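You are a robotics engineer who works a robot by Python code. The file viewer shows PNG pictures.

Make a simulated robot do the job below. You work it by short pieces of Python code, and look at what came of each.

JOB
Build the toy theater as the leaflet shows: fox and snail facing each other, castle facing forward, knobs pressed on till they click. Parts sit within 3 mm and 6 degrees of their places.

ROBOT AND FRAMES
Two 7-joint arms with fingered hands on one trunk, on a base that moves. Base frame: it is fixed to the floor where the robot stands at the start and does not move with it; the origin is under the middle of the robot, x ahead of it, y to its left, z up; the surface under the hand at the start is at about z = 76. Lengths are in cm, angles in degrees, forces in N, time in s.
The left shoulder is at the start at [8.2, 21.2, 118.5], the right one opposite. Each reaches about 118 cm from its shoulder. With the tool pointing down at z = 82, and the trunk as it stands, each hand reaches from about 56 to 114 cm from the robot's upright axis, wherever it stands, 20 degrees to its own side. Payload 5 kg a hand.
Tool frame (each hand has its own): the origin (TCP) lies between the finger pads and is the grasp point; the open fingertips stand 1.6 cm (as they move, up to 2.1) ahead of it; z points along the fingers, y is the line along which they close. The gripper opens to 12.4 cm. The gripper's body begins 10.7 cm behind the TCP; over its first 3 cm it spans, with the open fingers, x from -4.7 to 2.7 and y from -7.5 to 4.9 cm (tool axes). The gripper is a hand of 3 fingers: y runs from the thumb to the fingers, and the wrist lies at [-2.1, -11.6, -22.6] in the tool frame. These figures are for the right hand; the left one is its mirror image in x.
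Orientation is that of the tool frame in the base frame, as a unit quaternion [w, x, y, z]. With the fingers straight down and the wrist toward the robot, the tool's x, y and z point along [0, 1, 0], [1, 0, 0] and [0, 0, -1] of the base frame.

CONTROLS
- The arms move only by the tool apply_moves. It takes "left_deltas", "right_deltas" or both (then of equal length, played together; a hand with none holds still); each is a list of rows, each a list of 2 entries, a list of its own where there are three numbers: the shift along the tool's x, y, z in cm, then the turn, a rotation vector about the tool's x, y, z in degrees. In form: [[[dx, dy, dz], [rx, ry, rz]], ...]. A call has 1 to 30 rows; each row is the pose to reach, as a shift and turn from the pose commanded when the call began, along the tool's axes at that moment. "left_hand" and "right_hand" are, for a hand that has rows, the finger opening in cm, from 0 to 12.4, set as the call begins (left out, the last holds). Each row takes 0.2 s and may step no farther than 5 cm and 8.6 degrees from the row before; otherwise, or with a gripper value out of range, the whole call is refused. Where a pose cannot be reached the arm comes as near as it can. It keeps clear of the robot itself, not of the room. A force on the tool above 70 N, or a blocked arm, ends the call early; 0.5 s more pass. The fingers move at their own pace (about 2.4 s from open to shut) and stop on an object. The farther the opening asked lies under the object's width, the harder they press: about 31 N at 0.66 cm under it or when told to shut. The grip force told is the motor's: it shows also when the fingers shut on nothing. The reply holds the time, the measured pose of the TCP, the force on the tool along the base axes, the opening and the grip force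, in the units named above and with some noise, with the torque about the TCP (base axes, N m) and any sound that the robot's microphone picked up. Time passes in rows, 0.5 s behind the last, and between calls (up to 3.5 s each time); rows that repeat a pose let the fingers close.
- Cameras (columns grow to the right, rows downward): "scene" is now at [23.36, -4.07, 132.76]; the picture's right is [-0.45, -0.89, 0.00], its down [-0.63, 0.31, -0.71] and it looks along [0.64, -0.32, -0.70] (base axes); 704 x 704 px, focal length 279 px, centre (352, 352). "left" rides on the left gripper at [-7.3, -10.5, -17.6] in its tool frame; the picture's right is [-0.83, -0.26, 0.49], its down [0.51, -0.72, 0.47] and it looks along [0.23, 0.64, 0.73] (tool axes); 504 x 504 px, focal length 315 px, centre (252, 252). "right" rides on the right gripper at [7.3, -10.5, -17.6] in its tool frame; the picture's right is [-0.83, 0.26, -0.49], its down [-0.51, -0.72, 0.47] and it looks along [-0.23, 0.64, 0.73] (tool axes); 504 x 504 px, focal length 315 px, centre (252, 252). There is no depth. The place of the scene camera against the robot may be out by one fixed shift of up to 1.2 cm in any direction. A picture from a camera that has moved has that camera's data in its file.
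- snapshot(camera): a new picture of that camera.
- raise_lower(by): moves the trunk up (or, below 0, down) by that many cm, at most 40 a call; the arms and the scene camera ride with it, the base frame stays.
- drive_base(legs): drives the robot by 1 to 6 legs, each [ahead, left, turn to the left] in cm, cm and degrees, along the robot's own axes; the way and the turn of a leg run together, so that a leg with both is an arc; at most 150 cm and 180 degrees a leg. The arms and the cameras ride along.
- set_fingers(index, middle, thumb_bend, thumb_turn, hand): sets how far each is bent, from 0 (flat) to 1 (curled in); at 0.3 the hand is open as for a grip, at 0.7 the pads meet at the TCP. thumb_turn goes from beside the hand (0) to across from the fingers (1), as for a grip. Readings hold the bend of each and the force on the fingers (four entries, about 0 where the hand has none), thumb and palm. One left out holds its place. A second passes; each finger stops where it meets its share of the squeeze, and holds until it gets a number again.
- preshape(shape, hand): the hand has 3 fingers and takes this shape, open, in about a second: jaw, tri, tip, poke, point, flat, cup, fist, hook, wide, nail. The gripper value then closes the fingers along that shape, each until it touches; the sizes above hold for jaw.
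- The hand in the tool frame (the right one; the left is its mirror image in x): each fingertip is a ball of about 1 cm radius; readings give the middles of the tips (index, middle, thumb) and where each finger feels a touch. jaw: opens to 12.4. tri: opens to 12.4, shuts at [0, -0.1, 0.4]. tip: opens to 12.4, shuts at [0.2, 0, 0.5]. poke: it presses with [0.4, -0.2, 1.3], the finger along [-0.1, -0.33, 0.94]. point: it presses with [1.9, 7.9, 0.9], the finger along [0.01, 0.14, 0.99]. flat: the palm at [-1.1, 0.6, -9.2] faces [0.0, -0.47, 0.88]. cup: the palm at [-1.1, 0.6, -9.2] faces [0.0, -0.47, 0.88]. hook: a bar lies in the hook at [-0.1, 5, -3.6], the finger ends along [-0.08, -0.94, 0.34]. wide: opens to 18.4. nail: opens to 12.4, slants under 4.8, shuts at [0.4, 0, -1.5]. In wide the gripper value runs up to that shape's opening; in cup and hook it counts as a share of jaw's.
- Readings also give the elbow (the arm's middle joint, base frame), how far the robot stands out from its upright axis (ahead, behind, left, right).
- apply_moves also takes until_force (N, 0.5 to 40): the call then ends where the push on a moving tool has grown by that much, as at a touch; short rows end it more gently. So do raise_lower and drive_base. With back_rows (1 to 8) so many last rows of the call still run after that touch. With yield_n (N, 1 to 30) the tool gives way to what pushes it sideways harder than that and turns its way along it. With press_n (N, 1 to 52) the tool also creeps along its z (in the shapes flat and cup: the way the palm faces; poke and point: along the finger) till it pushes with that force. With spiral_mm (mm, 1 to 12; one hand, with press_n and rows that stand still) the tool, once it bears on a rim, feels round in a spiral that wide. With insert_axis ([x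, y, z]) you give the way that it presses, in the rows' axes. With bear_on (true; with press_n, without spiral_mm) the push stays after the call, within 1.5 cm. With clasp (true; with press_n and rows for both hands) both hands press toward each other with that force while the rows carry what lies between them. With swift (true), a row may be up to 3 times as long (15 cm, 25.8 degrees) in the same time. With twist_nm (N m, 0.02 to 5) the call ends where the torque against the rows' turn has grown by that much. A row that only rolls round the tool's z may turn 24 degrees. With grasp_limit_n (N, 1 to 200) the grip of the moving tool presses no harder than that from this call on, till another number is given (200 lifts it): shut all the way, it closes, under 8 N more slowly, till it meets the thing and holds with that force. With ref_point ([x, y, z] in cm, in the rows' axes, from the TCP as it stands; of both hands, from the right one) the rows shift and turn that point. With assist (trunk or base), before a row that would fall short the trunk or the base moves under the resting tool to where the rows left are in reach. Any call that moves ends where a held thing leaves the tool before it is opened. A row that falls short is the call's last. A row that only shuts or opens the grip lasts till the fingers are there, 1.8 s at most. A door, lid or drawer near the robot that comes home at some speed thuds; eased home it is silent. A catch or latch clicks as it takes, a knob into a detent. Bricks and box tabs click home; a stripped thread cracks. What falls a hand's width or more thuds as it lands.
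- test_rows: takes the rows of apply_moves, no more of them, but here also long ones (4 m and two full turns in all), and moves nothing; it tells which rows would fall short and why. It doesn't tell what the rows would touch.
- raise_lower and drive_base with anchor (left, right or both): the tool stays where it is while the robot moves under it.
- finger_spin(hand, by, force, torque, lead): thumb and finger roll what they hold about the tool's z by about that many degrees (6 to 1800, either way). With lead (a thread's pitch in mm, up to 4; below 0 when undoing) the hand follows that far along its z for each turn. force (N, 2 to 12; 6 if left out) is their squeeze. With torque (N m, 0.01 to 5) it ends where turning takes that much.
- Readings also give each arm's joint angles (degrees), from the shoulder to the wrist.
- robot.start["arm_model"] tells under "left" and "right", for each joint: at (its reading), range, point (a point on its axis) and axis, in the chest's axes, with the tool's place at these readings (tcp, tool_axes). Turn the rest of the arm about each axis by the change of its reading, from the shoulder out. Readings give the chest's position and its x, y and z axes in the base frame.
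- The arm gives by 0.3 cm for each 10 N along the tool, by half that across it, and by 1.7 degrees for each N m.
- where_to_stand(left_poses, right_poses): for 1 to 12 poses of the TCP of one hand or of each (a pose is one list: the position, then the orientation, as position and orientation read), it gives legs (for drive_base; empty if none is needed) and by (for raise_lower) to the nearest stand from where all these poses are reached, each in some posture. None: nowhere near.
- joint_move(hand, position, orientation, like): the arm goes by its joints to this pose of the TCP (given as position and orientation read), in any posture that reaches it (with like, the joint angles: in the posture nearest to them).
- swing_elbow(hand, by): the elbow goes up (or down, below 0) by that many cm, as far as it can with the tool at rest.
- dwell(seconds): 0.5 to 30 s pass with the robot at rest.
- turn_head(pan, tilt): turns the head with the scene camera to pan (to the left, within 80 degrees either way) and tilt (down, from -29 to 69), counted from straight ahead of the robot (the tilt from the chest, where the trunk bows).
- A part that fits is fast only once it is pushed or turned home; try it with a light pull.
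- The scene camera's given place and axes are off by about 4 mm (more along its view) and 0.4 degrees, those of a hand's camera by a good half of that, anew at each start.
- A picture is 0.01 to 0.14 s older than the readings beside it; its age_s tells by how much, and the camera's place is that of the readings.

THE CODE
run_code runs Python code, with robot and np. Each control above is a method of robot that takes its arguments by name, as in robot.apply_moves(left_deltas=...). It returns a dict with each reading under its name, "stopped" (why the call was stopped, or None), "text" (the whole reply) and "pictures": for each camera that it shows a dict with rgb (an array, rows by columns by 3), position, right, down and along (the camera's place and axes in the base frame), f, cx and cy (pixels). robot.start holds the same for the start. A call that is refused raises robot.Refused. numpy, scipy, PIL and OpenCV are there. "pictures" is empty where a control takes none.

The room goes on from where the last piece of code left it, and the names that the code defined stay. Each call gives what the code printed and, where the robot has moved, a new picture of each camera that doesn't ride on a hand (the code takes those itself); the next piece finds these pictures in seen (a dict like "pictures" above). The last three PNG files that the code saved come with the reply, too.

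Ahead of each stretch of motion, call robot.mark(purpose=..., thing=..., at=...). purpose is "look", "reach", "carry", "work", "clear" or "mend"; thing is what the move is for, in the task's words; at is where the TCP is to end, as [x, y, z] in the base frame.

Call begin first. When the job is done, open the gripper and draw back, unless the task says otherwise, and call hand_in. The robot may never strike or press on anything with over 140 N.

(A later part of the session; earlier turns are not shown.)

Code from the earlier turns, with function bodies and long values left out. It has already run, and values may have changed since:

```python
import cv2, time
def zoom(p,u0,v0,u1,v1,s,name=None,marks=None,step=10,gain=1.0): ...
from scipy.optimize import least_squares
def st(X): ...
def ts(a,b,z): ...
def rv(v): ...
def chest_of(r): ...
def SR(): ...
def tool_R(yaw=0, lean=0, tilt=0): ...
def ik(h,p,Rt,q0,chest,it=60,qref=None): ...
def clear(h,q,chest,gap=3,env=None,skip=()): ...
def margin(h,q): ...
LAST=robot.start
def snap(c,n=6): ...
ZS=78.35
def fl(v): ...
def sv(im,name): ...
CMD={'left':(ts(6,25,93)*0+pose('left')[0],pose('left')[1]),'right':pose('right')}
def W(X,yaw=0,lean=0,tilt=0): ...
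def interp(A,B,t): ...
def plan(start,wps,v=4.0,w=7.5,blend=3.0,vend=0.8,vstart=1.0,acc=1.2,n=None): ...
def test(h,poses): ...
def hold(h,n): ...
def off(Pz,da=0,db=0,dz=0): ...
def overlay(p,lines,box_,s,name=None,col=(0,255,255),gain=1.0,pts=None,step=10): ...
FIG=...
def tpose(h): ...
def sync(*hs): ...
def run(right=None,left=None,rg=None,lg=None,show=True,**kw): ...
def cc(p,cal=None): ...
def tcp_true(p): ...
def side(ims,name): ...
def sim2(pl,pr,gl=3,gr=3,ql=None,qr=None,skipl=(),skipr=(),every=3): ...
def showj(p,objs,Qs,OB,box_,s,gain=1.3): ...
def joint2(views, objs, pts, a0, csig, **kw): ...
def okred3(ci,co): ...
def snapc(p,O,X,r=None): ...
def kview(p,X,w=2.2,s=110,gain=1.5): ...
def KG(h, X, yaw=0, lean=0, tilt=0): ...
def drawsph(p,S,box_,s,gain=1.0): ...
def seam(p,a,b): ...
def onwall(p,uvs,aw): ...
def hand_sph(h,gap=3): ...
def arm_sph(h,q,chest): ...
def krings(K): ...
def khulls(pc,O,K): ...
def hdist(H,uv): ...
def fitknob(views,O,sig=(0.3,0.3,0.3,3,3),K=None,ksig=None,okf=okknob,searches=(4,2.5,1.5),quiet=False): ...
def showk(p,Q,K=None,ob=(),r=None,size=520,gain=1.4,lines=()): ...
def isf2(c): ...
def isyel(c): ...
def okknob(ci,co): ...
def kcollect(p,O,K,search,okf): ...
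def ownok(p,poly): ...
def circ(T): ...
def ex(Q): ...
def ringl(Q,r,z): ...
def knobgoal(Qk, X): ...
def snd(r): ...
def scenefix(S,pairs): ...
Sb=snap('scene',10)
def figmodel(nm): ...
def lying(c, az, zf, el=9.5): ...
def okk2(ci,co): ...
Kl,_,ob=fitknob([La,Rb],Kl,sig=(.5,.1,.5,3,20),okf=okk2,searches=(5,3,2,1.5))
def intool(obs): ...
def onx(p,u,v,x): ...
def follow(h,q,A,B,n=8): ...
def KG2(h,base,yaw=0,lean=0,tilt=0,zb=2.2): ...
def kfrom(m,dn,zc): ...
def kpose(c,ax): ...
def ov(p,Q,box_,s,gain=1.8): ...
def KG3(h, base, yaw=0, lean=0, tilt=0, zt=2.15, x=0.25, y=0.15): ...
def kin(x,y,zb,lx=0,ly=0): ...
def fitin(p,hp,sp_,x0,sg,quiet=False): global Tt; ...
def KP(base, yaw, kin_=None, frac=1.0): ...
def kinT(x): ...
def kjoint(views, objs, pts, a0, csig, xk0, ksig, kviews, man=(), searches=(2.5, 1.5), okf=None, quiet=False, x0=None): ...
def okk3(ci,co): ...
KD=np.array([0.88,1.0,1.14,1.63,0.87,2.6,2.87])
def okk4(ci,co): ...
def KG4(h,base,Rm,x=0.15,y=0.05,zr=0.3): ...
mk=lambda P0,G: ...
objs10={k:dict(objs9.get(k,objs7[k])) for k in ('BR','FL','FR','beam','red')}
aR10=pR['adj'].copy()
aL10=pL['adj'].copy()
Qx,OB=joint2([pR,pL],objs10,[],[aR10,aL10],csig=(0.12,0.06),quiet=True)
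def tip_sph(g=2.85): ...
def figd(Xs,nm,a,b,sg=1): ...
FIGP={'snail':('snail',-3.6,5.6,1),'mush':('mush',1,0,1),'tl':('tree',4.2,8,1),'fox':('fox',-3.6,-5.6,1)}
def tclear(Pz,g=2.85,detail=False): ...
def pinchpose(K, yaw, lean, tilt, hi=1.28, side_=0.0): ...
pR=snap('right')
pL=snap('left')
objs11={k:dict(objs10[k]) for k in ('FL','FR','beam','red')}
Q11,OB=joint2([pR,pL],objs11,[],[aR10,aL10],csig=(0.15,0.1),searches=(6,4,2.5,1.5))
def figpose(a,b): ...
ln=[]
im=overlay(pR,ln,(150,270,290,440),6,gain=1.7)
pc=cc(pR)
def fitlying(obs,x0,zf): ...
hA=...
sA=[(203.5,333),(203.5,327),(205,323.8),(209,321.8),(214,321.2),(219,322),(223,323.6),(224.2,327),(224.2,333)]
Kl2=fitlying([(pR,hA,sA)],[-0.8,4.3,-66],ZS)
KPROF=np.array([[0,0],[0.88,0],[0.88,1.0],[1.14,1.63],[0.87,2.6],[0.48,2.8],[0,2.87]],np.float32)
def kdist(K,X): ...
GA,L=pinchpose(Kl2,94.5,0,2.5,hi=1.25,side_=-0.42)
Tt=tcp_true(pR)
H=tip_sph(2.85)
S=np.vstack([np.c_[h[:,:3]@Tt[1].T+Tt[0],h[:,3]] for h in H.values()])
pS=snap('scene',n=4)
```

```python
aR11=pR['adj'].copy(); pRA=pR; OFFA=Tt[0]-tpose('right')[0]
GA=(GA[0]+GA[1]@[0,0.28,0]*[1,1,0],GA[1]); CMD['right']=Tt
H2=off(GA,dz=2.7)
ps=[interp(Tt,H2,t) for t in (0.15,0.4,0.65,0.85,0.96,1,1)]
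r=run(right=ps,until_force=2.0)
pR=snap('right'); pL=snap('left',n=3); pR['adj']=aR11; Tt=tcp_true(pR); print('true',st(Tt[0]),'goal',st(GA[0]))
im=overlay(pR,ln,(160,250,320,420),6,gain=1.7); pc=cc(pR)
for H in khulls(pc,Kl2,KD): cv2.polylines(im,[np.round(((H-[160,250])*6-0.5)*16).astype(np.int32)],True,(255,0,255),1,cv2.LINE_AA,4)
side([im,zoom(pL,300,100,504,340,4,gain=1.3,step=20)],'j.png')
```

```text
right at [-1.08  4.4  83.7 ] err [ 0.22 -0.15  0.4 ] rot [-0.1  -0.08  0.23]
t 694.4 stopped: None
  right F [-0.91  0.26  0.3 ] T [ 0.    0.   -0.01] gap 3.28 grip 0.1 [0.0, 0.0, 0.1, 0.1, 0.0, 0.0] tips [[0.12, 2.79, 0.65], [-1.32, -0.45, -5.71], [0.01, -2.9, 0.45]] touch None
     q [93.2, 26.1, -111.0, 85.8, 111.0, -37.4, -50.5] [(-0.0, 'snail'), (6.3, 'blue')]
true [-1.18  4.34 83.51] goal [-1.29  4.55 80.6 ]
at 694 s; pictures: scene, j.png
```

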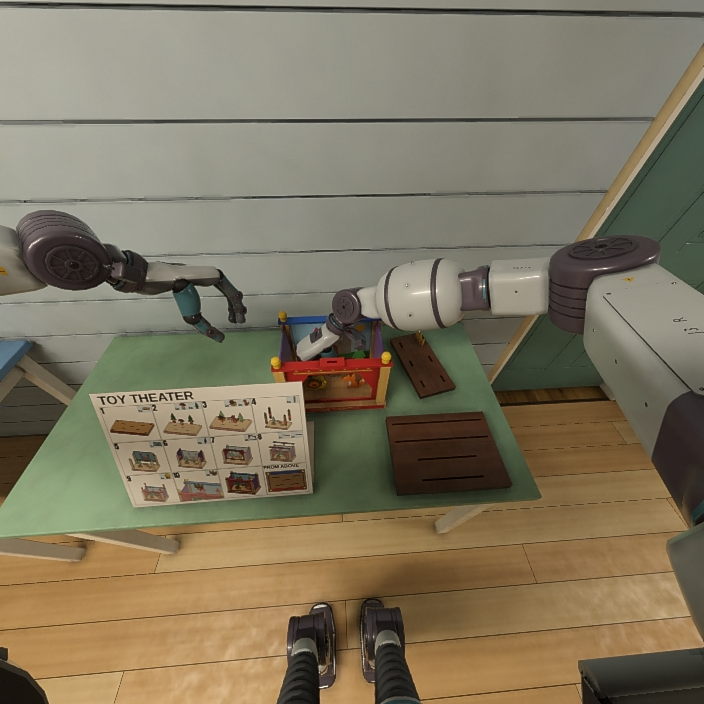

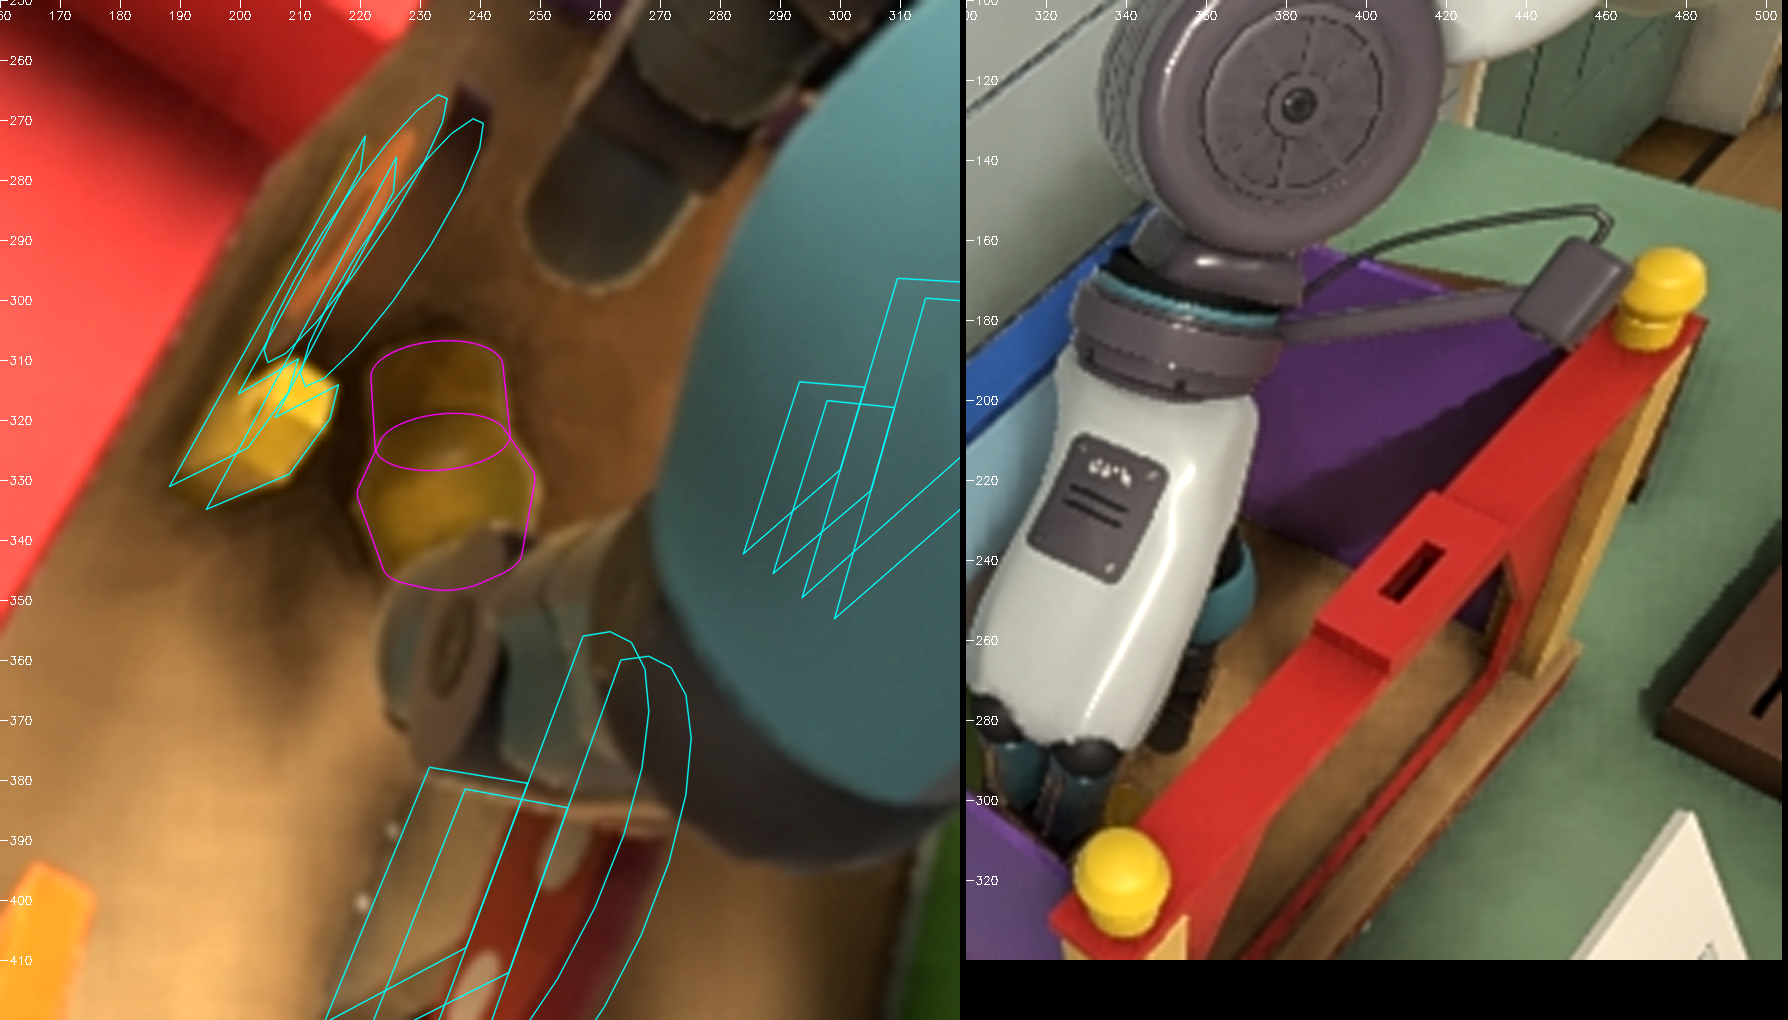

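```python
CMD['right']=Tt
ps=[off(GA,dz=d) for d in (2.6,2.2,1.8,1.4,1.0,0.65,0.35,0.12,0.03,0.03)]
r=run(right=ps,until_force=1.8)
pR=snap('right'); pL=snap('left',n=3); pR['adj']=aR11; Tt=tcp_true(pR); print('true',st(Tt[0]),'goal',st(GA[0]))
im=overlay(pR,ln,(160,250,320,420),6,gain=1.7); pc=cc(pR)
for H in khulls(pc,Kl2,KD): cv2.polylines(im,[np.round(((H-[160,250])*6-0.5)*16).astype(np.int32)],True,(255,0,255),1,cv2.LINE_AA,4)
side([im,zoom(pL,300,100,504,340,4,gain=1.3,step=20)],'j.png')
```

```text
right at [-0.98  4.78 80.83] err [0.31 0.23 0.2 ] rot [-0.05 -0.26 -0.35]
t 697.0 stopped: stopped in row 10 (right hand): the force on the tool changed by as much as was asked; the commanded pose now lies on the row's line, as far along as the tool got
  * stopped in row 10 (right hand) the force on the tool changed by as much as was asked; the commanded pose now lies on the row's line, as far along as the tool got
  right F [ 0.23 -1.5  -1.  ] T [ 0.01 -0.03  0.  ] gap 3.68 grip 0.0 [0.0, 0.1, 0.1, 0.0, 0.0, 0.1] tips [[0.11, 2.82, 0.46], [-1.32, -0.45, -5.71], [0.01, -2.9, 0.45]] touch None
     q [91.0, 25.2, -111.2, 83.7, 110.4, -36.1, -51.3] [(-0.1, 'snail'), (3.8, 'blue')]
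true [-1.08  4.72 80.64] goal [-1.29  4.55 80.6 ]
at 697 s; pictures: scene, j.png
```

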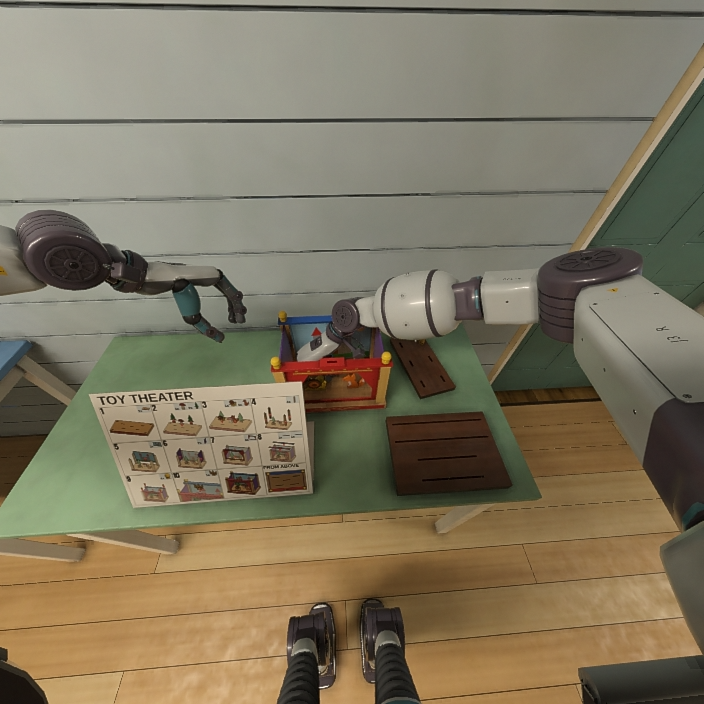

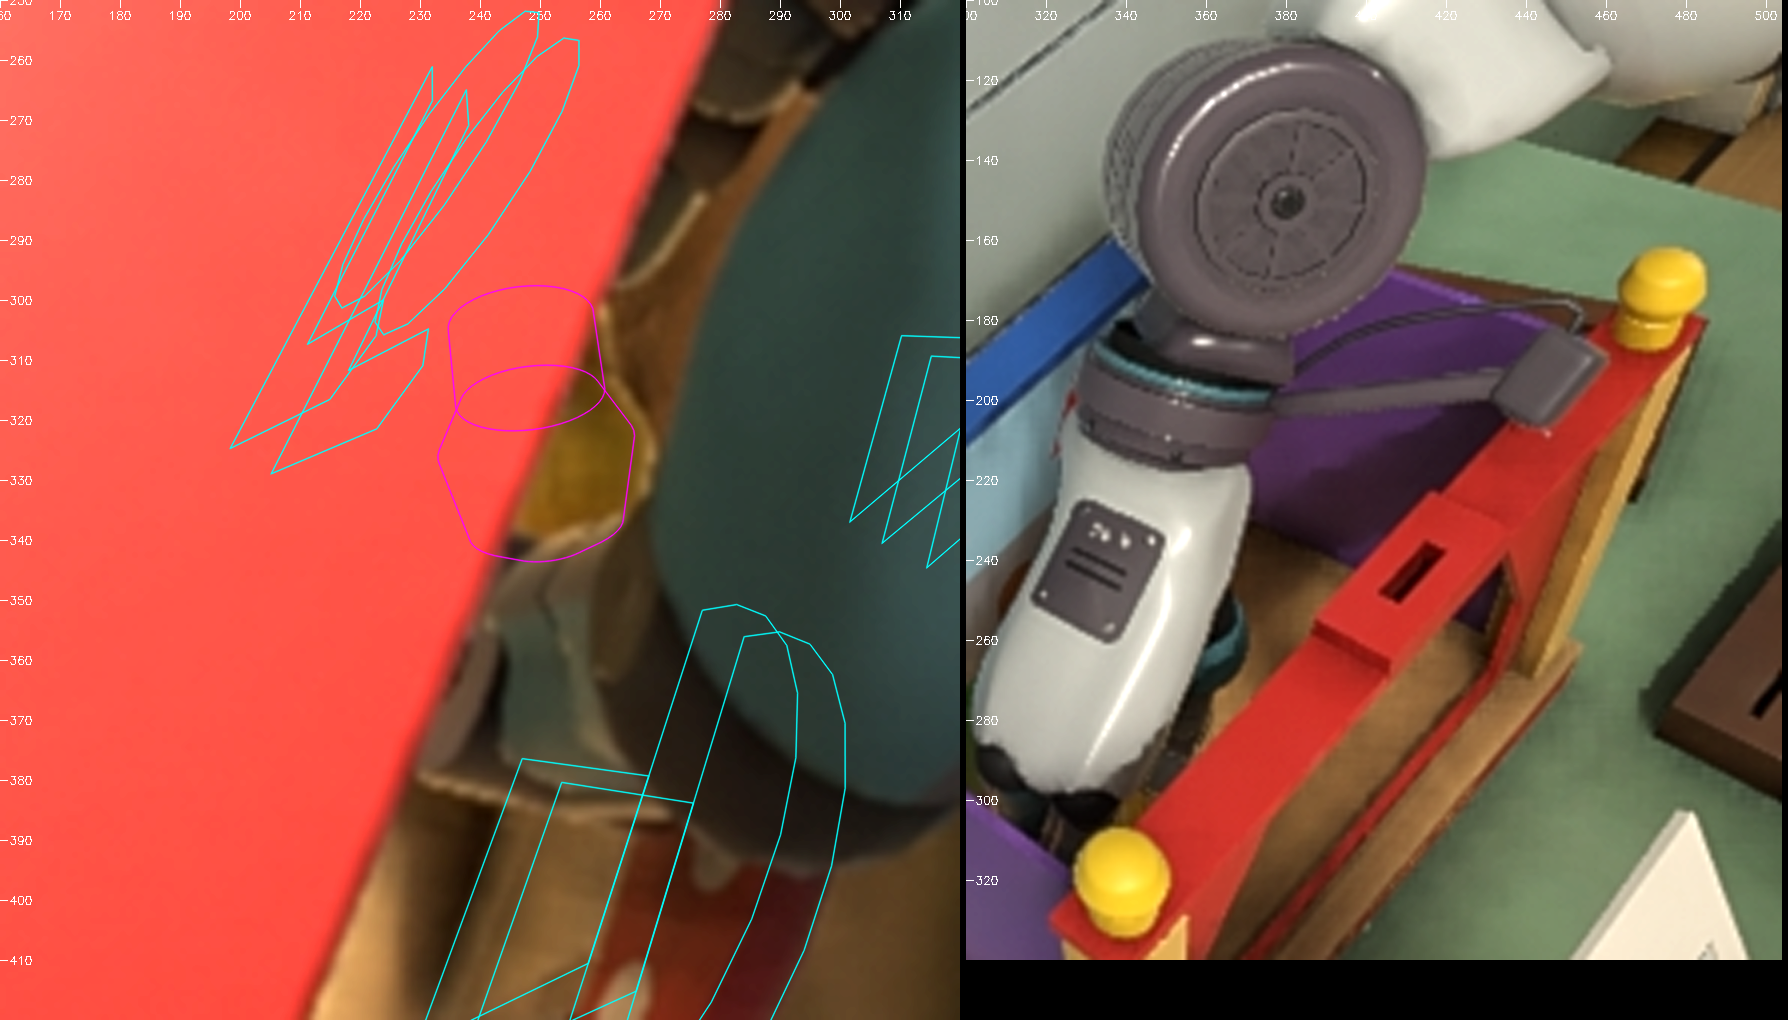

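```python
sync('right'); P0=CMD['right']
r=run(right=[off(P0,-0.08,-0.08,-0.08),off(P0,-0.1,-0.1,-0.15),off(P0,-0.1,-0.1,-0.15)],until_force=2.5)
pR=snap('right',n=3); pR['adj']=aR11; Tt=tcp_true(pR); print('true',st(Tt[0]))
im=overlay(pR,ln,(220,270,290,360),10,gain=1.9); pc=cc(pR)
for H in khulls(pc,Kl2,KD): cv2.polylines(im,[np.round(((H-[220,270])*10-0.5)*16).astype(np.int32)],True,(255,0,255),1,cv2.LINE_AA,4)
sv(im,'j.png')
```

```text
right at [-1.29  4.61 80.78] err [-0.21 -0.06  0.1 ] rot [0.   0.11 0.01]
t 698.6 stopped: stopped in row 3 (right hand): the force on the tool changed by as much as was asked; the commanded pose now lies on the row's line, as far along as the tool got
  * stopped in row 3 (right hand) the force on the tool changed by as much as was asked; the commanded pose now lies on the row's line, as far along as the tool got
  right F [ 0.14 -0.48  2.  ] T [ 0.05  0.01 -0.02] gap 3.37 grip 0.1 [2.1, 0.1, 0.0, 0.0, 0.0, 0.0] tips [[0.11, 2.82, 0.46], [-1.32, -0.45, -5.71], [0.01, -2.9, 0.45]] touch [[0.54, 2.93, 1.69], None, None]
     q [91.0, 25.4, -111.2, 84.0, 110.2, -35.9, -51.2] [(-0.2, 'snail'), (3.9, 'blue')]
true [-1.4   4.56 80.59]
at 699 s; pictures: scene, j.png
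```

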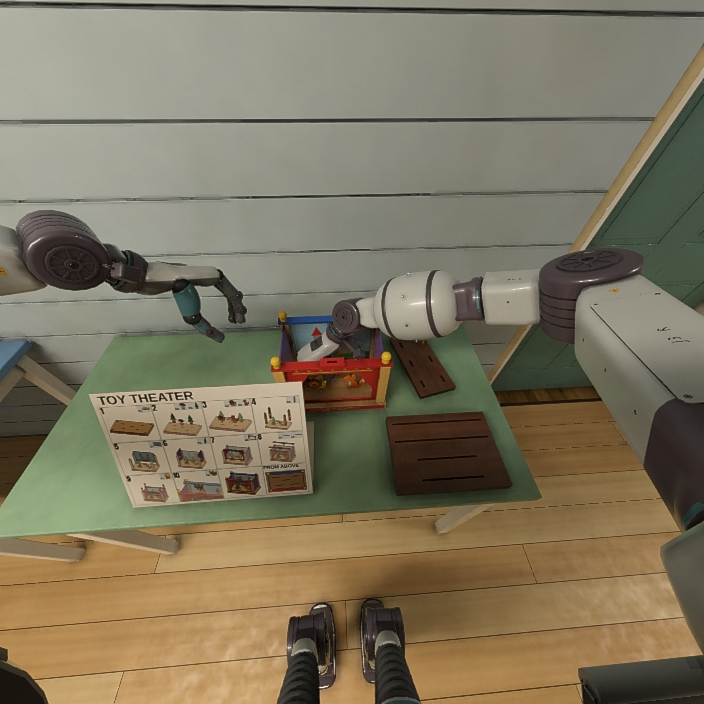

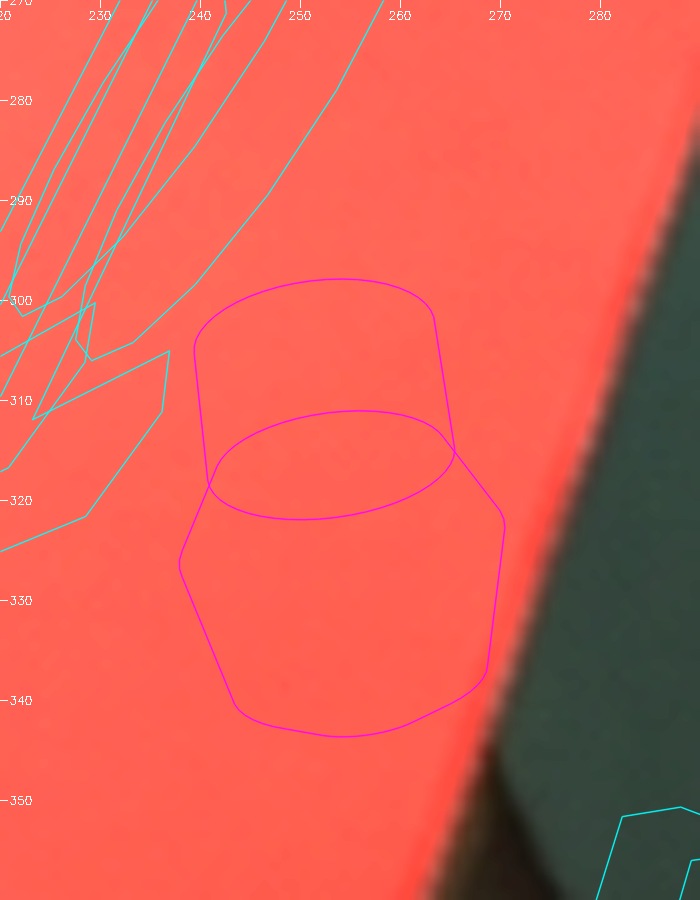

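```python
sync('right'); P0=CMD['right']
r=run(right=[off(P0,0.12,0,0.13)]*2)
pR=snap('right',n=3); pR['adj']=aR11; Tt=tcp_true(pR); print('true',st(Tt[0]))
im=overlay(pR,ln,(220,270,290,360),10,gain=1.9); pc=cc(pR)
for H in khulls(pc,Kl2,KD): cv2.polylines(im,[np.round(((H-[220,270])*10-0.5)*16).astype(np.int32)],True,(255,0,255),1,cv2.LINE_AA,4)
sv(im,'j.png')
```

```text
right at [-1.07  4.58 80.79] err [ 0.11 -0.03 -0.12] rot [-0.01 -0.02  0.05]
t 699.4 stopped: None
  right F [ 0.93  0.38 -1.1 ] T [-0.01 -0.    0.  ] gap 3.88 grip 0.0 [0.0, 0.1, 0.0, 0.0, 0.1, 0.0] tips [[0.19, 2.87, 0.59], [-1.32, -0.45, -5.71], [0.01, -2.9, 0.45]] touch None
     q [90.9, 25.3, -111.1, 83.7, 110.3, -36.2, -51.4] [(-0.1, 'snail'), (3.7, 'blue')]
true [-1.17  4.52 80.6 ]
at 699 s; pictures: scene, j.png
```

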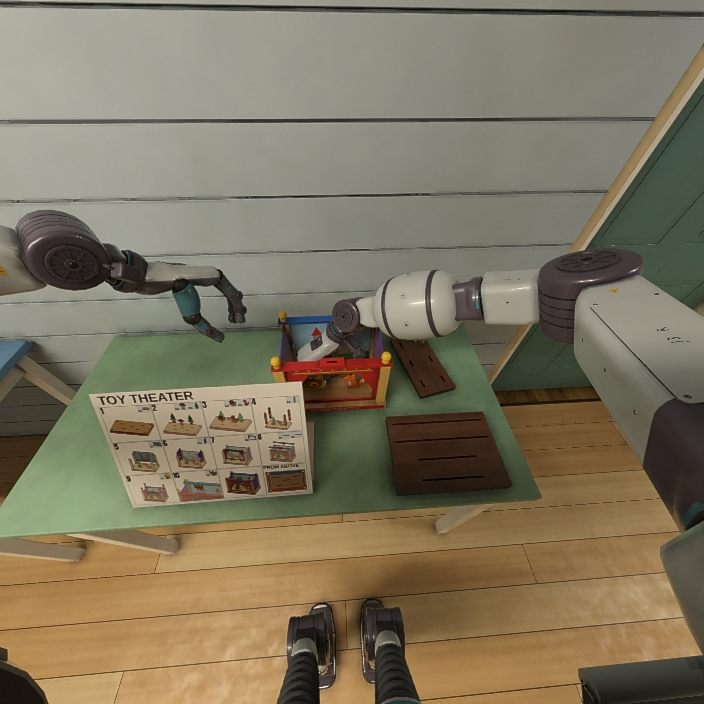

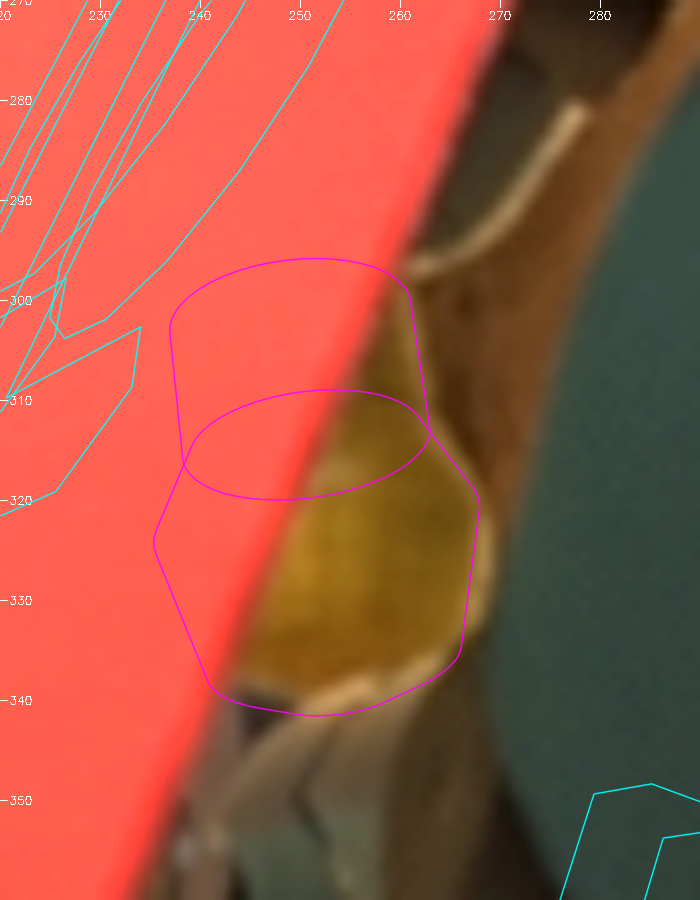

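```python
sync('right')
r=run(right=hold('right',6),rg=0,grasp_limit_n=4)
pR=snap('right',n=4); pR['adj']=aR11; Tt=tcp_true(pR); print('true',st(Tt[0]))
im=overlay(pR,ln,(220,270,290,360),10,gain=1.9); pc=cc(pR)
for H in khulls(pc,Kl2,KD): cv2.polylines(im,[np.round(((H-[220,270])*10-0.5)*16).astype(np.int32)],True,(255,0,255),1,cv2.LINE_AA,4)
sv(im,'j.png')
for t in LAST['right_touch']:
    if t is not None: X=Tt[0]+Tt[1]@np.array(t); print(st(X),((X-Kl2[0])@Kl2[1]).round(2))
```

```text
right at [-1.06  4.6  80.82] err [0.   0.02 0.03] rot [-0.   -0.02  0.  ]
t 701.2 stopped: None
  right F [0.29 0.12 0.25] T [-0.02  0.02  0.  ] gap 2.29 grip 4.2 [4.8, 0.0, 0.1, 0.1, 4.4, 0.0] tips [[0.21, 2.09, 0.56], [-1.32, -0.46, -6.61], [-0.07, -2.22, 0.37]] touch [[0.11, 1.44, 0.46], None, [-0.25, -1.37, 0.4]]
     q [91.0, 25.3, -111.1, 83.7, 110.3, -36.2, -51.3] [(-0.0, 'snail'), (3.8, 'blue')]
true [-1.17  4.54 80.63]
[-1.38  5.95 80.11] [0.29 0.57 0.02]
[-0.82  3.18 80.29] [-0.4   0.32  2.76]
at 701 s; pictures: scene, j.png
```

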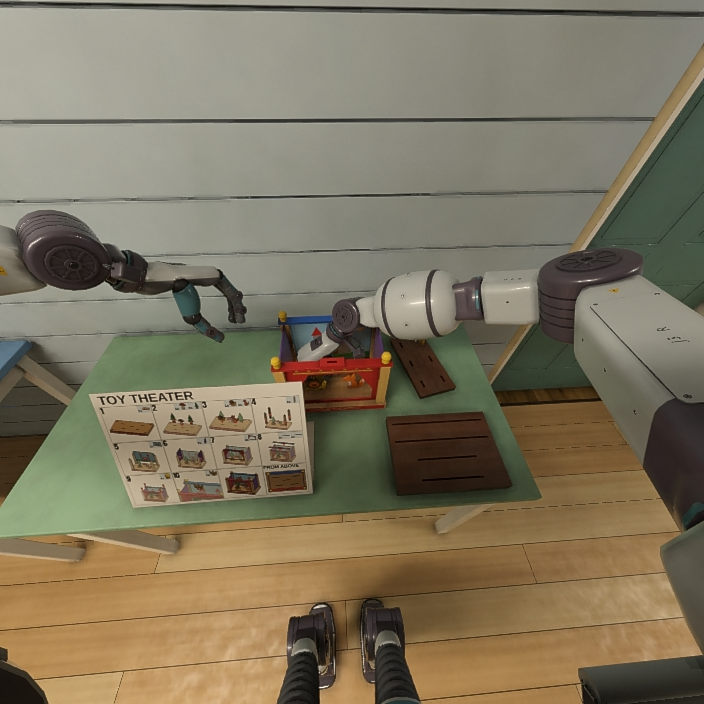

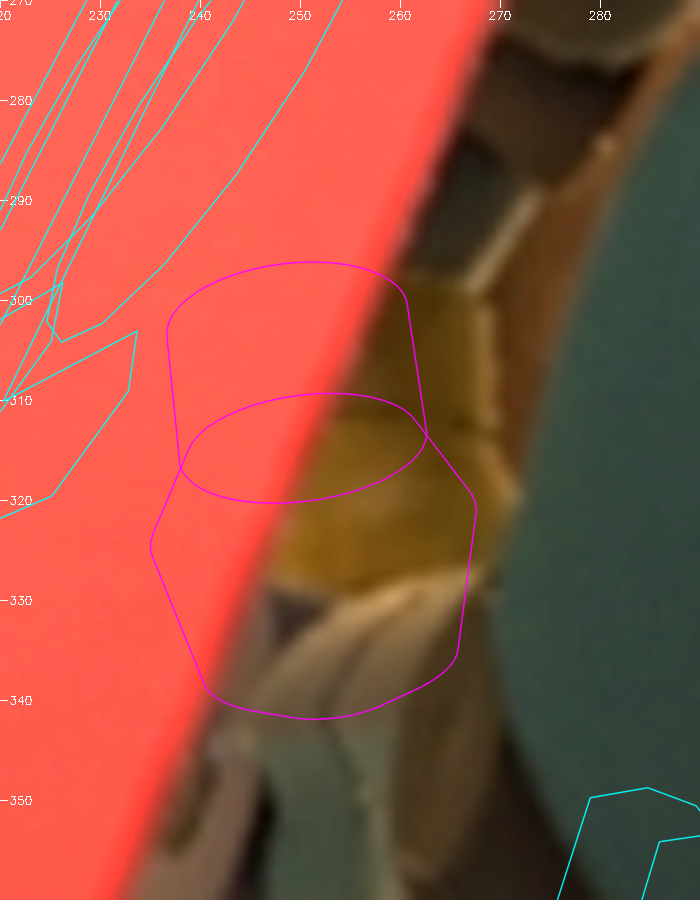

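```python
sync(); ch=chest_of(LAST); q0=np.array(LAST['right_joint angles'])
def chain(h,q,Ps,gap=2,skip=('table',),n=10):
    out=[]; mj=99; cl=(99,''); em=0; mm=99
    for A,B in zip(Ps[:-1],Ps[1:]):
        for t in np.linspace(0,1,n)[1:]:
            q,e=ik(h,*interp(A,B,t),q,ch); mj=min(mj,abs(q[5])); em=max(em,e); mm=min(mm,margin(h,q)); c=clear(h,q,ch,gap,skip=skip); cl=min(cl,c[0],c[1])
        out.append(np.round(q).astype(int).tolist())
    return out,round(mj),round(em,2),round(mm),cl
qup=follow('right',q0,CMD['right'],off(CMD['right'],dz=23))[0]
for spot in ((-21,-5),(-7,-23.5),(-6,-22)):
  for y1 in (90,70,50):
    for th in (50,):
        y2=y1-78
        Ps=[off(CMD['right'],dz=23),W((spot[0],spot[1],103),y1),W((spot[0],spot[1],77.7),y1),W((spot[0],spot[1],81),y1),W((spot[0],spot[1],81),y2,th),W((spot[0],spot[1],77.5),y2,th)]
        o=chain('right',qup,Ps); print(spot,y1,o)
        for y3 in (30,60,90):
            Ps2=[Ps[-1],off(Ps[-1],dz=6),W((spot[0],spot[1]-(0 if spot[1]<-10 else 4),103),(y2+y3)/2,0),W((8.2,-13.2,103),y3,th-81),W((8.2,-13.2,98.2),y3,th-81)]
            print('      ',y3,chain('right',np.array(o[0][-1],float),Ps2,skip=('table','pBR','blue')))
```

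```text
(-21, -5) 90 ([[115, 51, -118, 131, 95, -35, -19], [93, 42, -126, 114, 74, -19, -17], [96, 44, -126, 117, 75, -21, -16], [30, 57, -62, 118, 40, -16, 64], [30, 55, -64, 113, 40, -12, 62]], 9, np.float64(0.01), 13, (2.5, 'prack'))
       30 ([[30, 58, -60, 121, 40, -18, 65], [51, 46, -49, 143, 39, -93, 51], [69, 37, -61, 111, 23, -85, 20], [66, 37, -63, 109, 20, -81, 21]], 13, np.float64(1.8), 1, (1.2, 'sky'))
       60 ([[30, 58, -60, 121, 40, -18, 65], [60, 56, -60, 143, 47, -76, 43], [73, 47, -67, 111, 43, -59, -5], [70, 47, -68, 109, 40, -55, -5]], 13, np.float64(0.73), 1, (0.8, 'sky'))
       90 ([[30, 58, -60, 121, 40, -18, 65], [69, 60, -69, 141, 55, -64, 29], [79, 51, -73, 104, 81, -45, -52], [76, 51, -74, 102, 79, -42, -54]], 13, np.float64(0.01), 3, (0.8, 'sky'))
(-21, -5) 70 ([[119, 51, -123, 136, 67, -34, 23], [88, 46, -121, 119, 34, -26, 32], [91, 47, -122, 122, 37, -27, 32], [17, 53, -54, 124, -9, -29, 112], [15, 51, -54, 119, -12, -26, 113]], 24, np.float64(0.0), 8, (2.1, 'prack'))
       30 ([[19, 55, -54, 127, -7, -32, 112], [48, 41, -48, 143, 33, -104, 57], [67, 36, -59, 111, 23, -85, 18], [64, 36, -61, 109, 19, -81, 20]], 27, np.float64(2.15), 1, (1.2, 'sky'))
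       60 ([[19, 55, -54, 127, -7, -32, 112], [58, 52, -57, 143, 43, -85, 51], [72, 47, -65, 111, 43, -60, -6], [69, 46, -67, 109, 40, -56, -6]], 27, np.float64(1.51), 1, (0.8, 'sky'))
       90 ([[19, 55, -54, 127, -7, -32, 112], [74, 60, -75, 143, 49, -67, 43], [86, 52, -81, 104, 83, -41, -51], [82, 51, -83, 102, 81, -37, -53]], 27, np.float64(0.26), 1, (0.8, 'sky'))
(-21, -5) 50 ([[115, 51, -120, 141, 47, -46, 57], [85, 46, -121, 123, 14, -39, 65], [89, 47, -122, 126, 17, -41, 64], [36, 53, -83, 127, -32, -59, 149], [35, 51, -84, 123, -35, -57, 152]], 30, np.float64(0.01), 3, (1.6, 'prack'))
       30 ([[37, 54, -83, 130, -30, -61, 147], [50, 38, -51, 143, 28, -113, 66], [69, 37, -62, 111, 24, -85, 20], [66, 37, -64, 109, 20, -81, 21]], 58, np.float64(2.27), 1, (1.2, 'sky'))
       60 ([[37, 54, -83, 130, -30, -61, 147], [56, 47, -56, 143, 38, -95, 59], [71, 47, -64, 111, 43, -60, -7], [68, 46, -66, 109, 39, -56, -6]], 56, np.float64(2.03), 1, (0.8, 'sky'))
       90 ([[37, 54, -83, 130, -30, -61, 147], [76, 58, -77, 143, 46, -73, 55], [89, 52, -86, 104, 84, -38, -51], [86, 52, -88, 102, 82, -35, -52]], 35, np.float64(1.15), 1, (0.8, 'sky'))
(-7, -23.5) 90 ([[107, 63, -107, 108, 120, -53, -60], [86, 54, -110, 92, 121, -38, -77], [89, 56, -110, 95, 120, -39, -74], [63, 65, -90, 95, 163, -17, -44], [57, 62, -86, 91, 163, -18, -47]], 17, np.float64(0.0), 1, (-1.1, 'frack'))
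       30 ([[66, 67, -92, 98, 160, -16, -40], [126, 70, -146, 127, 163, 24, -67], [124, 40, -146, 116, 163, 43, -77], [120, 38, -146, 113, 163, 45, -77]], 1, np.float64(10.85), 1, (-0.8, 'frack'))
       60 ([[66, 67, -92, 98, 160, -16, -40], [136, 61, -144, 124, 65, -28, 39], [125, 40, -134, 111, 37, -31, 39], [119, 40, -132, 109, 30, -32, 41]], 4, np.float64(0.01), 1, (-0.8, 'frack'))
       90 ([[66, 67, -92, 98, 160, -16, -40], [138, 59, -146, 120, 92, -23, 1], [120, 46, -127, 104, 103, -16, -54], [116, 45, -129, 102, 101, -12, -54]], 12, np.float64(0.01), 1, (-0.8, 'frack'))
(-7, -23.5) 70 ([[113, 66, -114, 114, 108, -41, -34], [90, 56, -117, 99, 109, -22, -49], [94, 58, -118, 102, 107, -24, -46], [48, 67, -77, 105, 153, 6, -29], [41, 64, -71, 101, 150, 4, -29]], 2, np.float64(0.01), 11, (-1.5, 'frack'))
       30 ([[53, 69, -82, 108, 157, 7, -30], [124, 69, -146, 132, 163, 38, -64], [124, 40, -146, 116, 163, 43, -77], [120, 38, -146, 113, 163, 45, -77]], 5, np.float64(10.85), 1, (-1.1, 'frack'))
       60 ([[53, 69, -82, 108, 157, 7, -30], [127, 69, -146, 125, 163, 16, -68], [129, 39, -146, 110, 163, 18, -89], [124, 38, -146, 109, 163, 21, -90]], 5, np.float64(9.1), 1, (-1.1, 'frack'))
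       90 ([[53, 69, -82, 108, 157, 7, -30], [137, 60, -145, 123, 72, -25, 28], [121, 46, -130, 104, 105, -15, -55], [118, 44, -131, 102, 103, -11, -55]], 1, np.float64(6.34), 1, (-1.1, 'frack'))
(-7, -23.5) 50 ([[121, 67, -124, 120, 85, -34, 3], [94, 57, -124, 104, 57, -15, 18], [98, 58, -126, 107, 61, -17, 16], [12, 55, -35, 113, -2, -27, 117], [11, 52, -35, 109, -5, -24, 117]], 15, np.float64(0.01), 20, (-1.7, 'frack'))
       30 ([[13, 58, -35, 116, 0, -29, 117], [60, 62, -55, 130, 41, -80, 60], [76, 40, -70, 111, 27, -82, 26], [73, 39, -72, 109, 23, -79, 27]], 25, np.float64(0.01), 14, (-1.4, 'frack'))
       60 ([[13, 58, -35, 116, 0, -29, 117], [65, 66, -59, 128, 50, -67, 46], [76, 48, -71, 111, 44, -57, -3], [73, 47, -72, 109, 40, -54, -3]], 25, np.float64(0.01), 16, (-1.4, 'frack'))
       90 ([[13, 58, -35, 116, 0, -29, 117], [71, 69, -67, 125, 61, -57, 28], [79, 51, -73, 104, 81, -45, -52], [76, 51, -74, 102, 79, -42, -54]], 25, np.float64(0.01), 19, (-1.4, 'frack'))
(-6, -22) 90 ([[107, 61, -107, 107, 120, -53, -59], [86, 52, -110, 91, 120, -38, -76], [89, 54, -110, 94, 119, -39, -73], [65, 63, -92, 95, 163, -16, -43], [59, 61, -88, 91, 163, -17, -46]], 16, np.float64(0.0), 1, (-0.5, 'frack'))
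       30 ([[68, 65, -94, 97, 160, -15, -39], [126, 66, -146, 126, 163, 23, -64], [124, 40, -146, 116, 163, 43, -77], [120, 38, -146, 113, 163, 45, -77]], 0, np.float64(10.85), 1, (0.2, 'frack'))
       60 ([[68, 65, -94, 97, 160, -15, -39], [133, 59, -140, 123, 64, -30, 40], [124, 40, -133, 111, 37, -32, 37], [118, 40, -131, 109, 31, -32, 40]], 2, np.float64(0.01), 1, (0.2, 'frack'))
       90 ([[68, 65, -94, 97, 160, -15, -39], [137, 56, -146, 119, 92, -21, 4], [120, 46, -127, 104, 103, -16, -54], [116, 45, -129, 102, 101, -12, -54]], 11, np.float64(0.01), 1, (0.2, 'frack'))
(-6, -22) 70 ([[113, 64, -114, 113, 108, -41, -33], [90, 54, -117, 98, 108, -22, -47], [94, 56, -118, 101, 106, -24, -44], [54, 66, -84, 105, 148, 8, -23], [47, 63, -77, 101, 144, 6, -21]], 1, np.float64(0.01), 16, (-1.0, 'frack'))
       30 ([[60, 68, -89, 108, 152, 9, -24], [124, 66, -146, 130, 163, 37, -61], [124, 40, -146, 116, 163, 43, -77], [120, 38, -146, 113, 163, 45, -77]], 7, np.float64(10.85), 1, (-0.8, 'frack'))
       60 ([[60, 68, -89, 108, 152, 9, -24], [128, 66, -146, 123, 163, 15, -65], [129, 39, -146, 110, 163, 18, -89], [124, 38, -146, 109, 163, 21, -90]], 7, np.float64(8.92), 1, (-0.8, 'frack'))
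       90 ([[60, 68, -89, 108, 152, 9, -24], [130, 62, -146, 115, 163, -6, -68], [121, 46, -129, 104, 105, -15, -55], [118, 44, -131, 102, 103, -11, -55]], 0, np.float64(7.5), 1, (-0.8, 'frack'))
(-6, -22) 50 ([[121, 64, -124, 119, 84, -34, 5], [94, 55, -124, 104, 56, -16, 20], [98, 56, -125, 107, 60, -17, 19], [15, 54, -37, 113, -3, -29, 117], [14, 51, -37, 108, -5, -26, 117]], 16, np.float64(0.01), 20, (-1.5, 'frack'))
       30 ([[16, 56, -37, 115, 0, -31, 117], [63, 60, -57, 129, 41, -81, 61], [77, 40, -72, 111, 27, -82, 26], [74, 40, -74, 109, 23, -78, 28]], 26, np.float64(0.01), 15, (-0.8, 'frack'))
       60 ([[16, 56, -37, 115, 0, -31, 117], [67, 64, -61, 127, 49, -68, 47], [77, 48, -72, 111, 44, -57, -3], [74, 48, -74, 109, 40, -53, -2]], 26, np.float64(0.01), 17, (-0.8, 'frack'))
       90 ([[16, 56, -37, 115, 0, -31, 117], [73, 67, -69, 124, 60, -58, 29], [81, 52, -75, 104, 81, -44, -52], [78, 51, -76, 102, 79, -41, -54]], 26, np.float64(0.01), 20, (-0.8, 'frack'))
at 701 s; pictures: none, as the robot has not moved
```

```python
P0=CMD['right']
robot.mark(purpose='mend',thing='yellow knob',at=fl(ts(-21,-4,77.7)))
ps=[off(P0,-0.05*min(1,d),0,d) for d in (0.25,0.7,1.4,2.3,3.4,4.6,5.6,6.2)]
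r=run(right=ps,until_force=4)
pR=snap('right',n=5); pR['adj']=aR11; Tt=tcp_true(pR); print('true',st(Tt[0]))
side([overlay(pR,ln,(150,260,310,440),5,gain=1.7),zoom(pR,225,280,285,345,14,gain=1.9,step=5)],'j.png')
```

```text
right at [-1.38  4.47 86.91] err [-0.27 -0.13 -0.11] rot [0.04 0.05 0.06]
t 704.4 stopped: None
  right F [ 0.32 -0.01  0.1 ] T [-0.01  0.02  0.03] gap 2.28 grip 3.7 [4.9, 0.1, 0.1, 0.0, 4.3, 0.0] tips [[0.21, 2.09, 0.56], [-1.3, -0.44, -6.67], [0.02, -2.19, 0.35]] touch [[0.07, 1.42, 0.53], None, [-0.19, -1.35, 0.43]]
     q [95.7, 27.4, -110.3, 88.9, 109.8, -38.5, -46.9] [(1.6, 'mush'), (9.5, 'blue')]
true [-1.49  4.41 86.72]
at 704 s; pictures: scene, j.png
```

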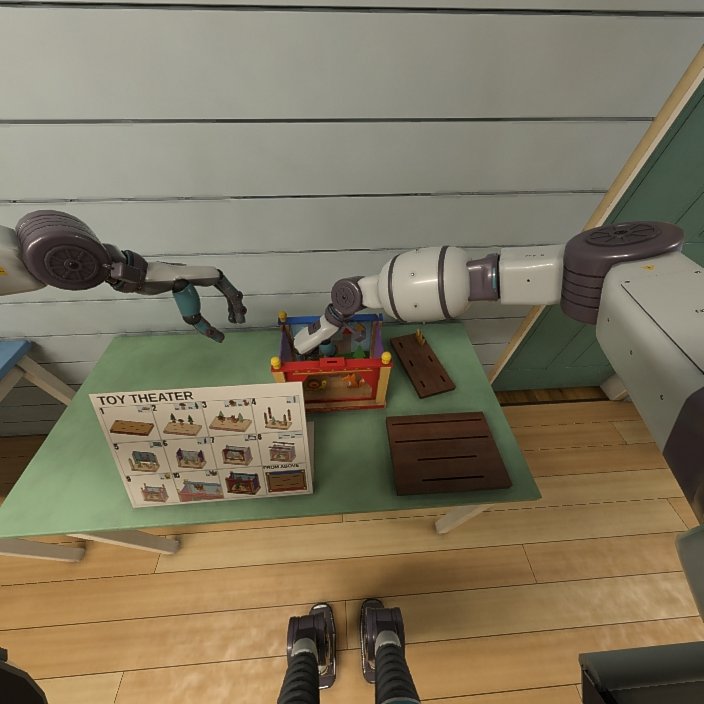

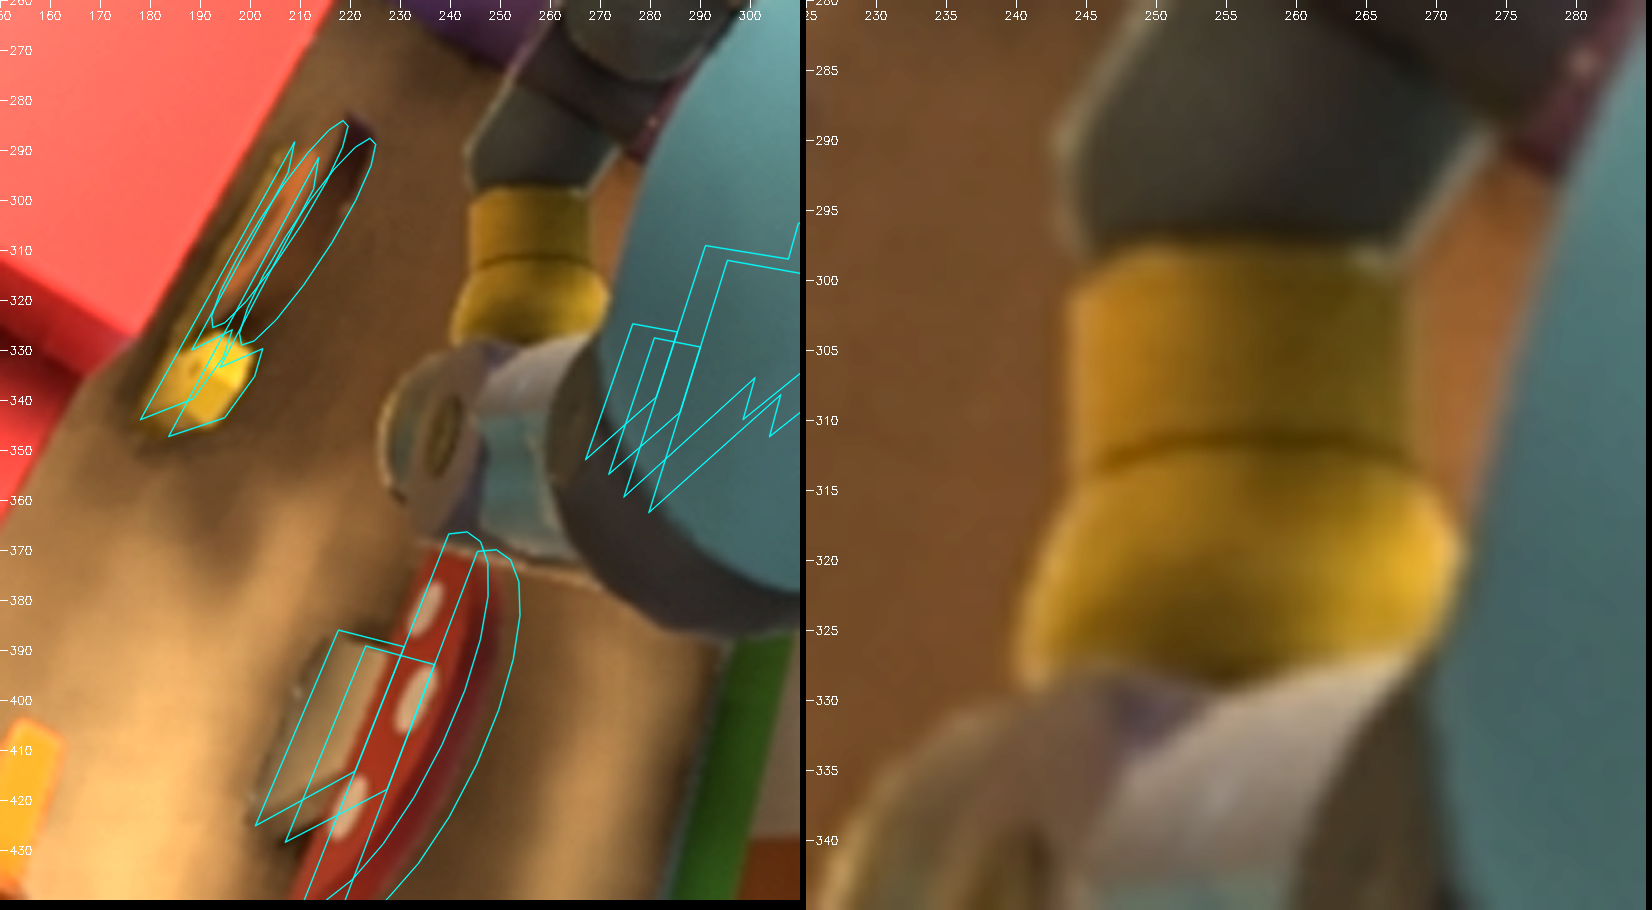

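```python
sync('right'); P0=CMD['right']
DN=W((-21,-4,77.85),68,0,2.5)
ps=plan(P0,[(ts(-1.3,3.8,102.5),tool_R(94,0,2.5)),(ts(-9,-1.5,104),tool_R(82,0,2.5)),(ts(-16.5,-4,100.5),tool_R(72,0,2.5)),(ts(-20.5,-4,86),tool_R(68,0,2.5)),off(DN,dz=0.9)],v=3.2,vstart=0.8,acc=0.8,vend=0.5,blend=[2.5,3,3,3])
sim2([CMD['left']],ps,gl=3.8,gr=2.5,skipr=('table','mush'),every=2); print(min(tclear(p,2.2) for p in ps[1:])); test('right',ps)
```

```text
0 L [ -7.  21. 110.] [ 125.   70. -121.  122.  -92.   37. -150.] (8.5, 'leaflet') R [-1.  4. 88.] [  97.   28. -110.   90.  110.  -39.  -46.] (2.5, 'wL') hh 13.8
2 L [ -7.  21. 110.] [ 125.   70. -121.  122.  -92.   37. -150.] (8.5, 'leaflet') R [-1.  4. 93.] [ 100.   29. -109.   93.  111.  -41.  -44.] (3.1, 'wL') hh 10.8
4 L [ -7.  21. 110.] [ 125.   70. -121.  122.  -92.   37. -150.] (8.5, 'leaflet') R [-1.  4. 99.] [ 105.   31. -108.   96.  113.  -44.  -42.] (4.0, 'redb') hh 8.3
6 L [ -7.  21. 110.] [ 125.   70. -121.  122.  -92.   37. -150.] (8.5, 'leaflet') R [ -4.   2. 103.] [ 110.   35. -110.  104.  110.  -42.  -33.] (4.6, 'redk') hh 9.5
8 L [ -7.  21. 110.] [ 125.   70. -121.  122.  -92.   37. -150.] (8.5, 'leaflet') R [ -9.  -1. 104.] [ 115.   41. -116.  115.  100.  -36.  -15.] (4.5, 'redk') hh 13.6
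10 L [ -7.  21. 110.] [ 125.   70. -121.  122.  -92.   37. -150.] (8.5, 'leaflet') R [-15.  -3. 101.] [ 118.   45. -122.  125.   81.  -32.    8.] (3.6, 'redk') hh 17.2
12 L [ -7.  21. 110.] [ 125.   70. -121.  122.  -92.   37. -150.] (8.5, 'leaflet') R [-18.  -4.  96.] [ 111.   46. -123.  128.   63.  -32.   22.] (3.7, 'leaflet') hh 19.6
14 L [ -7.  21. 110.] [ 125.   70. -121.  122.  -92.   37. -150.] (8.5, 'leaflet') R [-19.  -4.  90.] [ 103.   46. -122.  127.   50.  -33.   30.] (3.9, 'leaflet') hh 22.4
16 L [ -7.  21. 110.] [ 125.   70. -121.  122.  -92.   37. -150.] (8.5, 'leaflet') R [-21.  -4.  84.] [  95.   45. -121.  125.   41.  -33.   33.] (4.5, 'leaflet') hh 25.7
18 L [ -7.  21. 110.] [ 125.   70. -121.  122.  -92.   37. -150.] (8.5, 'leaflet') R [-21.  -4.  81.] [  91.   45. -121.  122.   37.  -32.   34.] (5.3, 'leaflet') hh 28.1
20 L [ -7.  21. 110.] [ 125.   70. -121.  122.  -92.   37. -150.] (8.5, 'leaflet') R [-21.  -4.  79.] [  89.   44. -121.  120.   36.  -31.   35.] (4.1, 'lstand') hh 29.5
rows 21 min hh 8.0 L (8.5, 'leaflet') R (2.5, 'wL') err 0.01
(2.87, 'index', 'wL')
test: every row is in reach
at 704 s; pictures: scene
```

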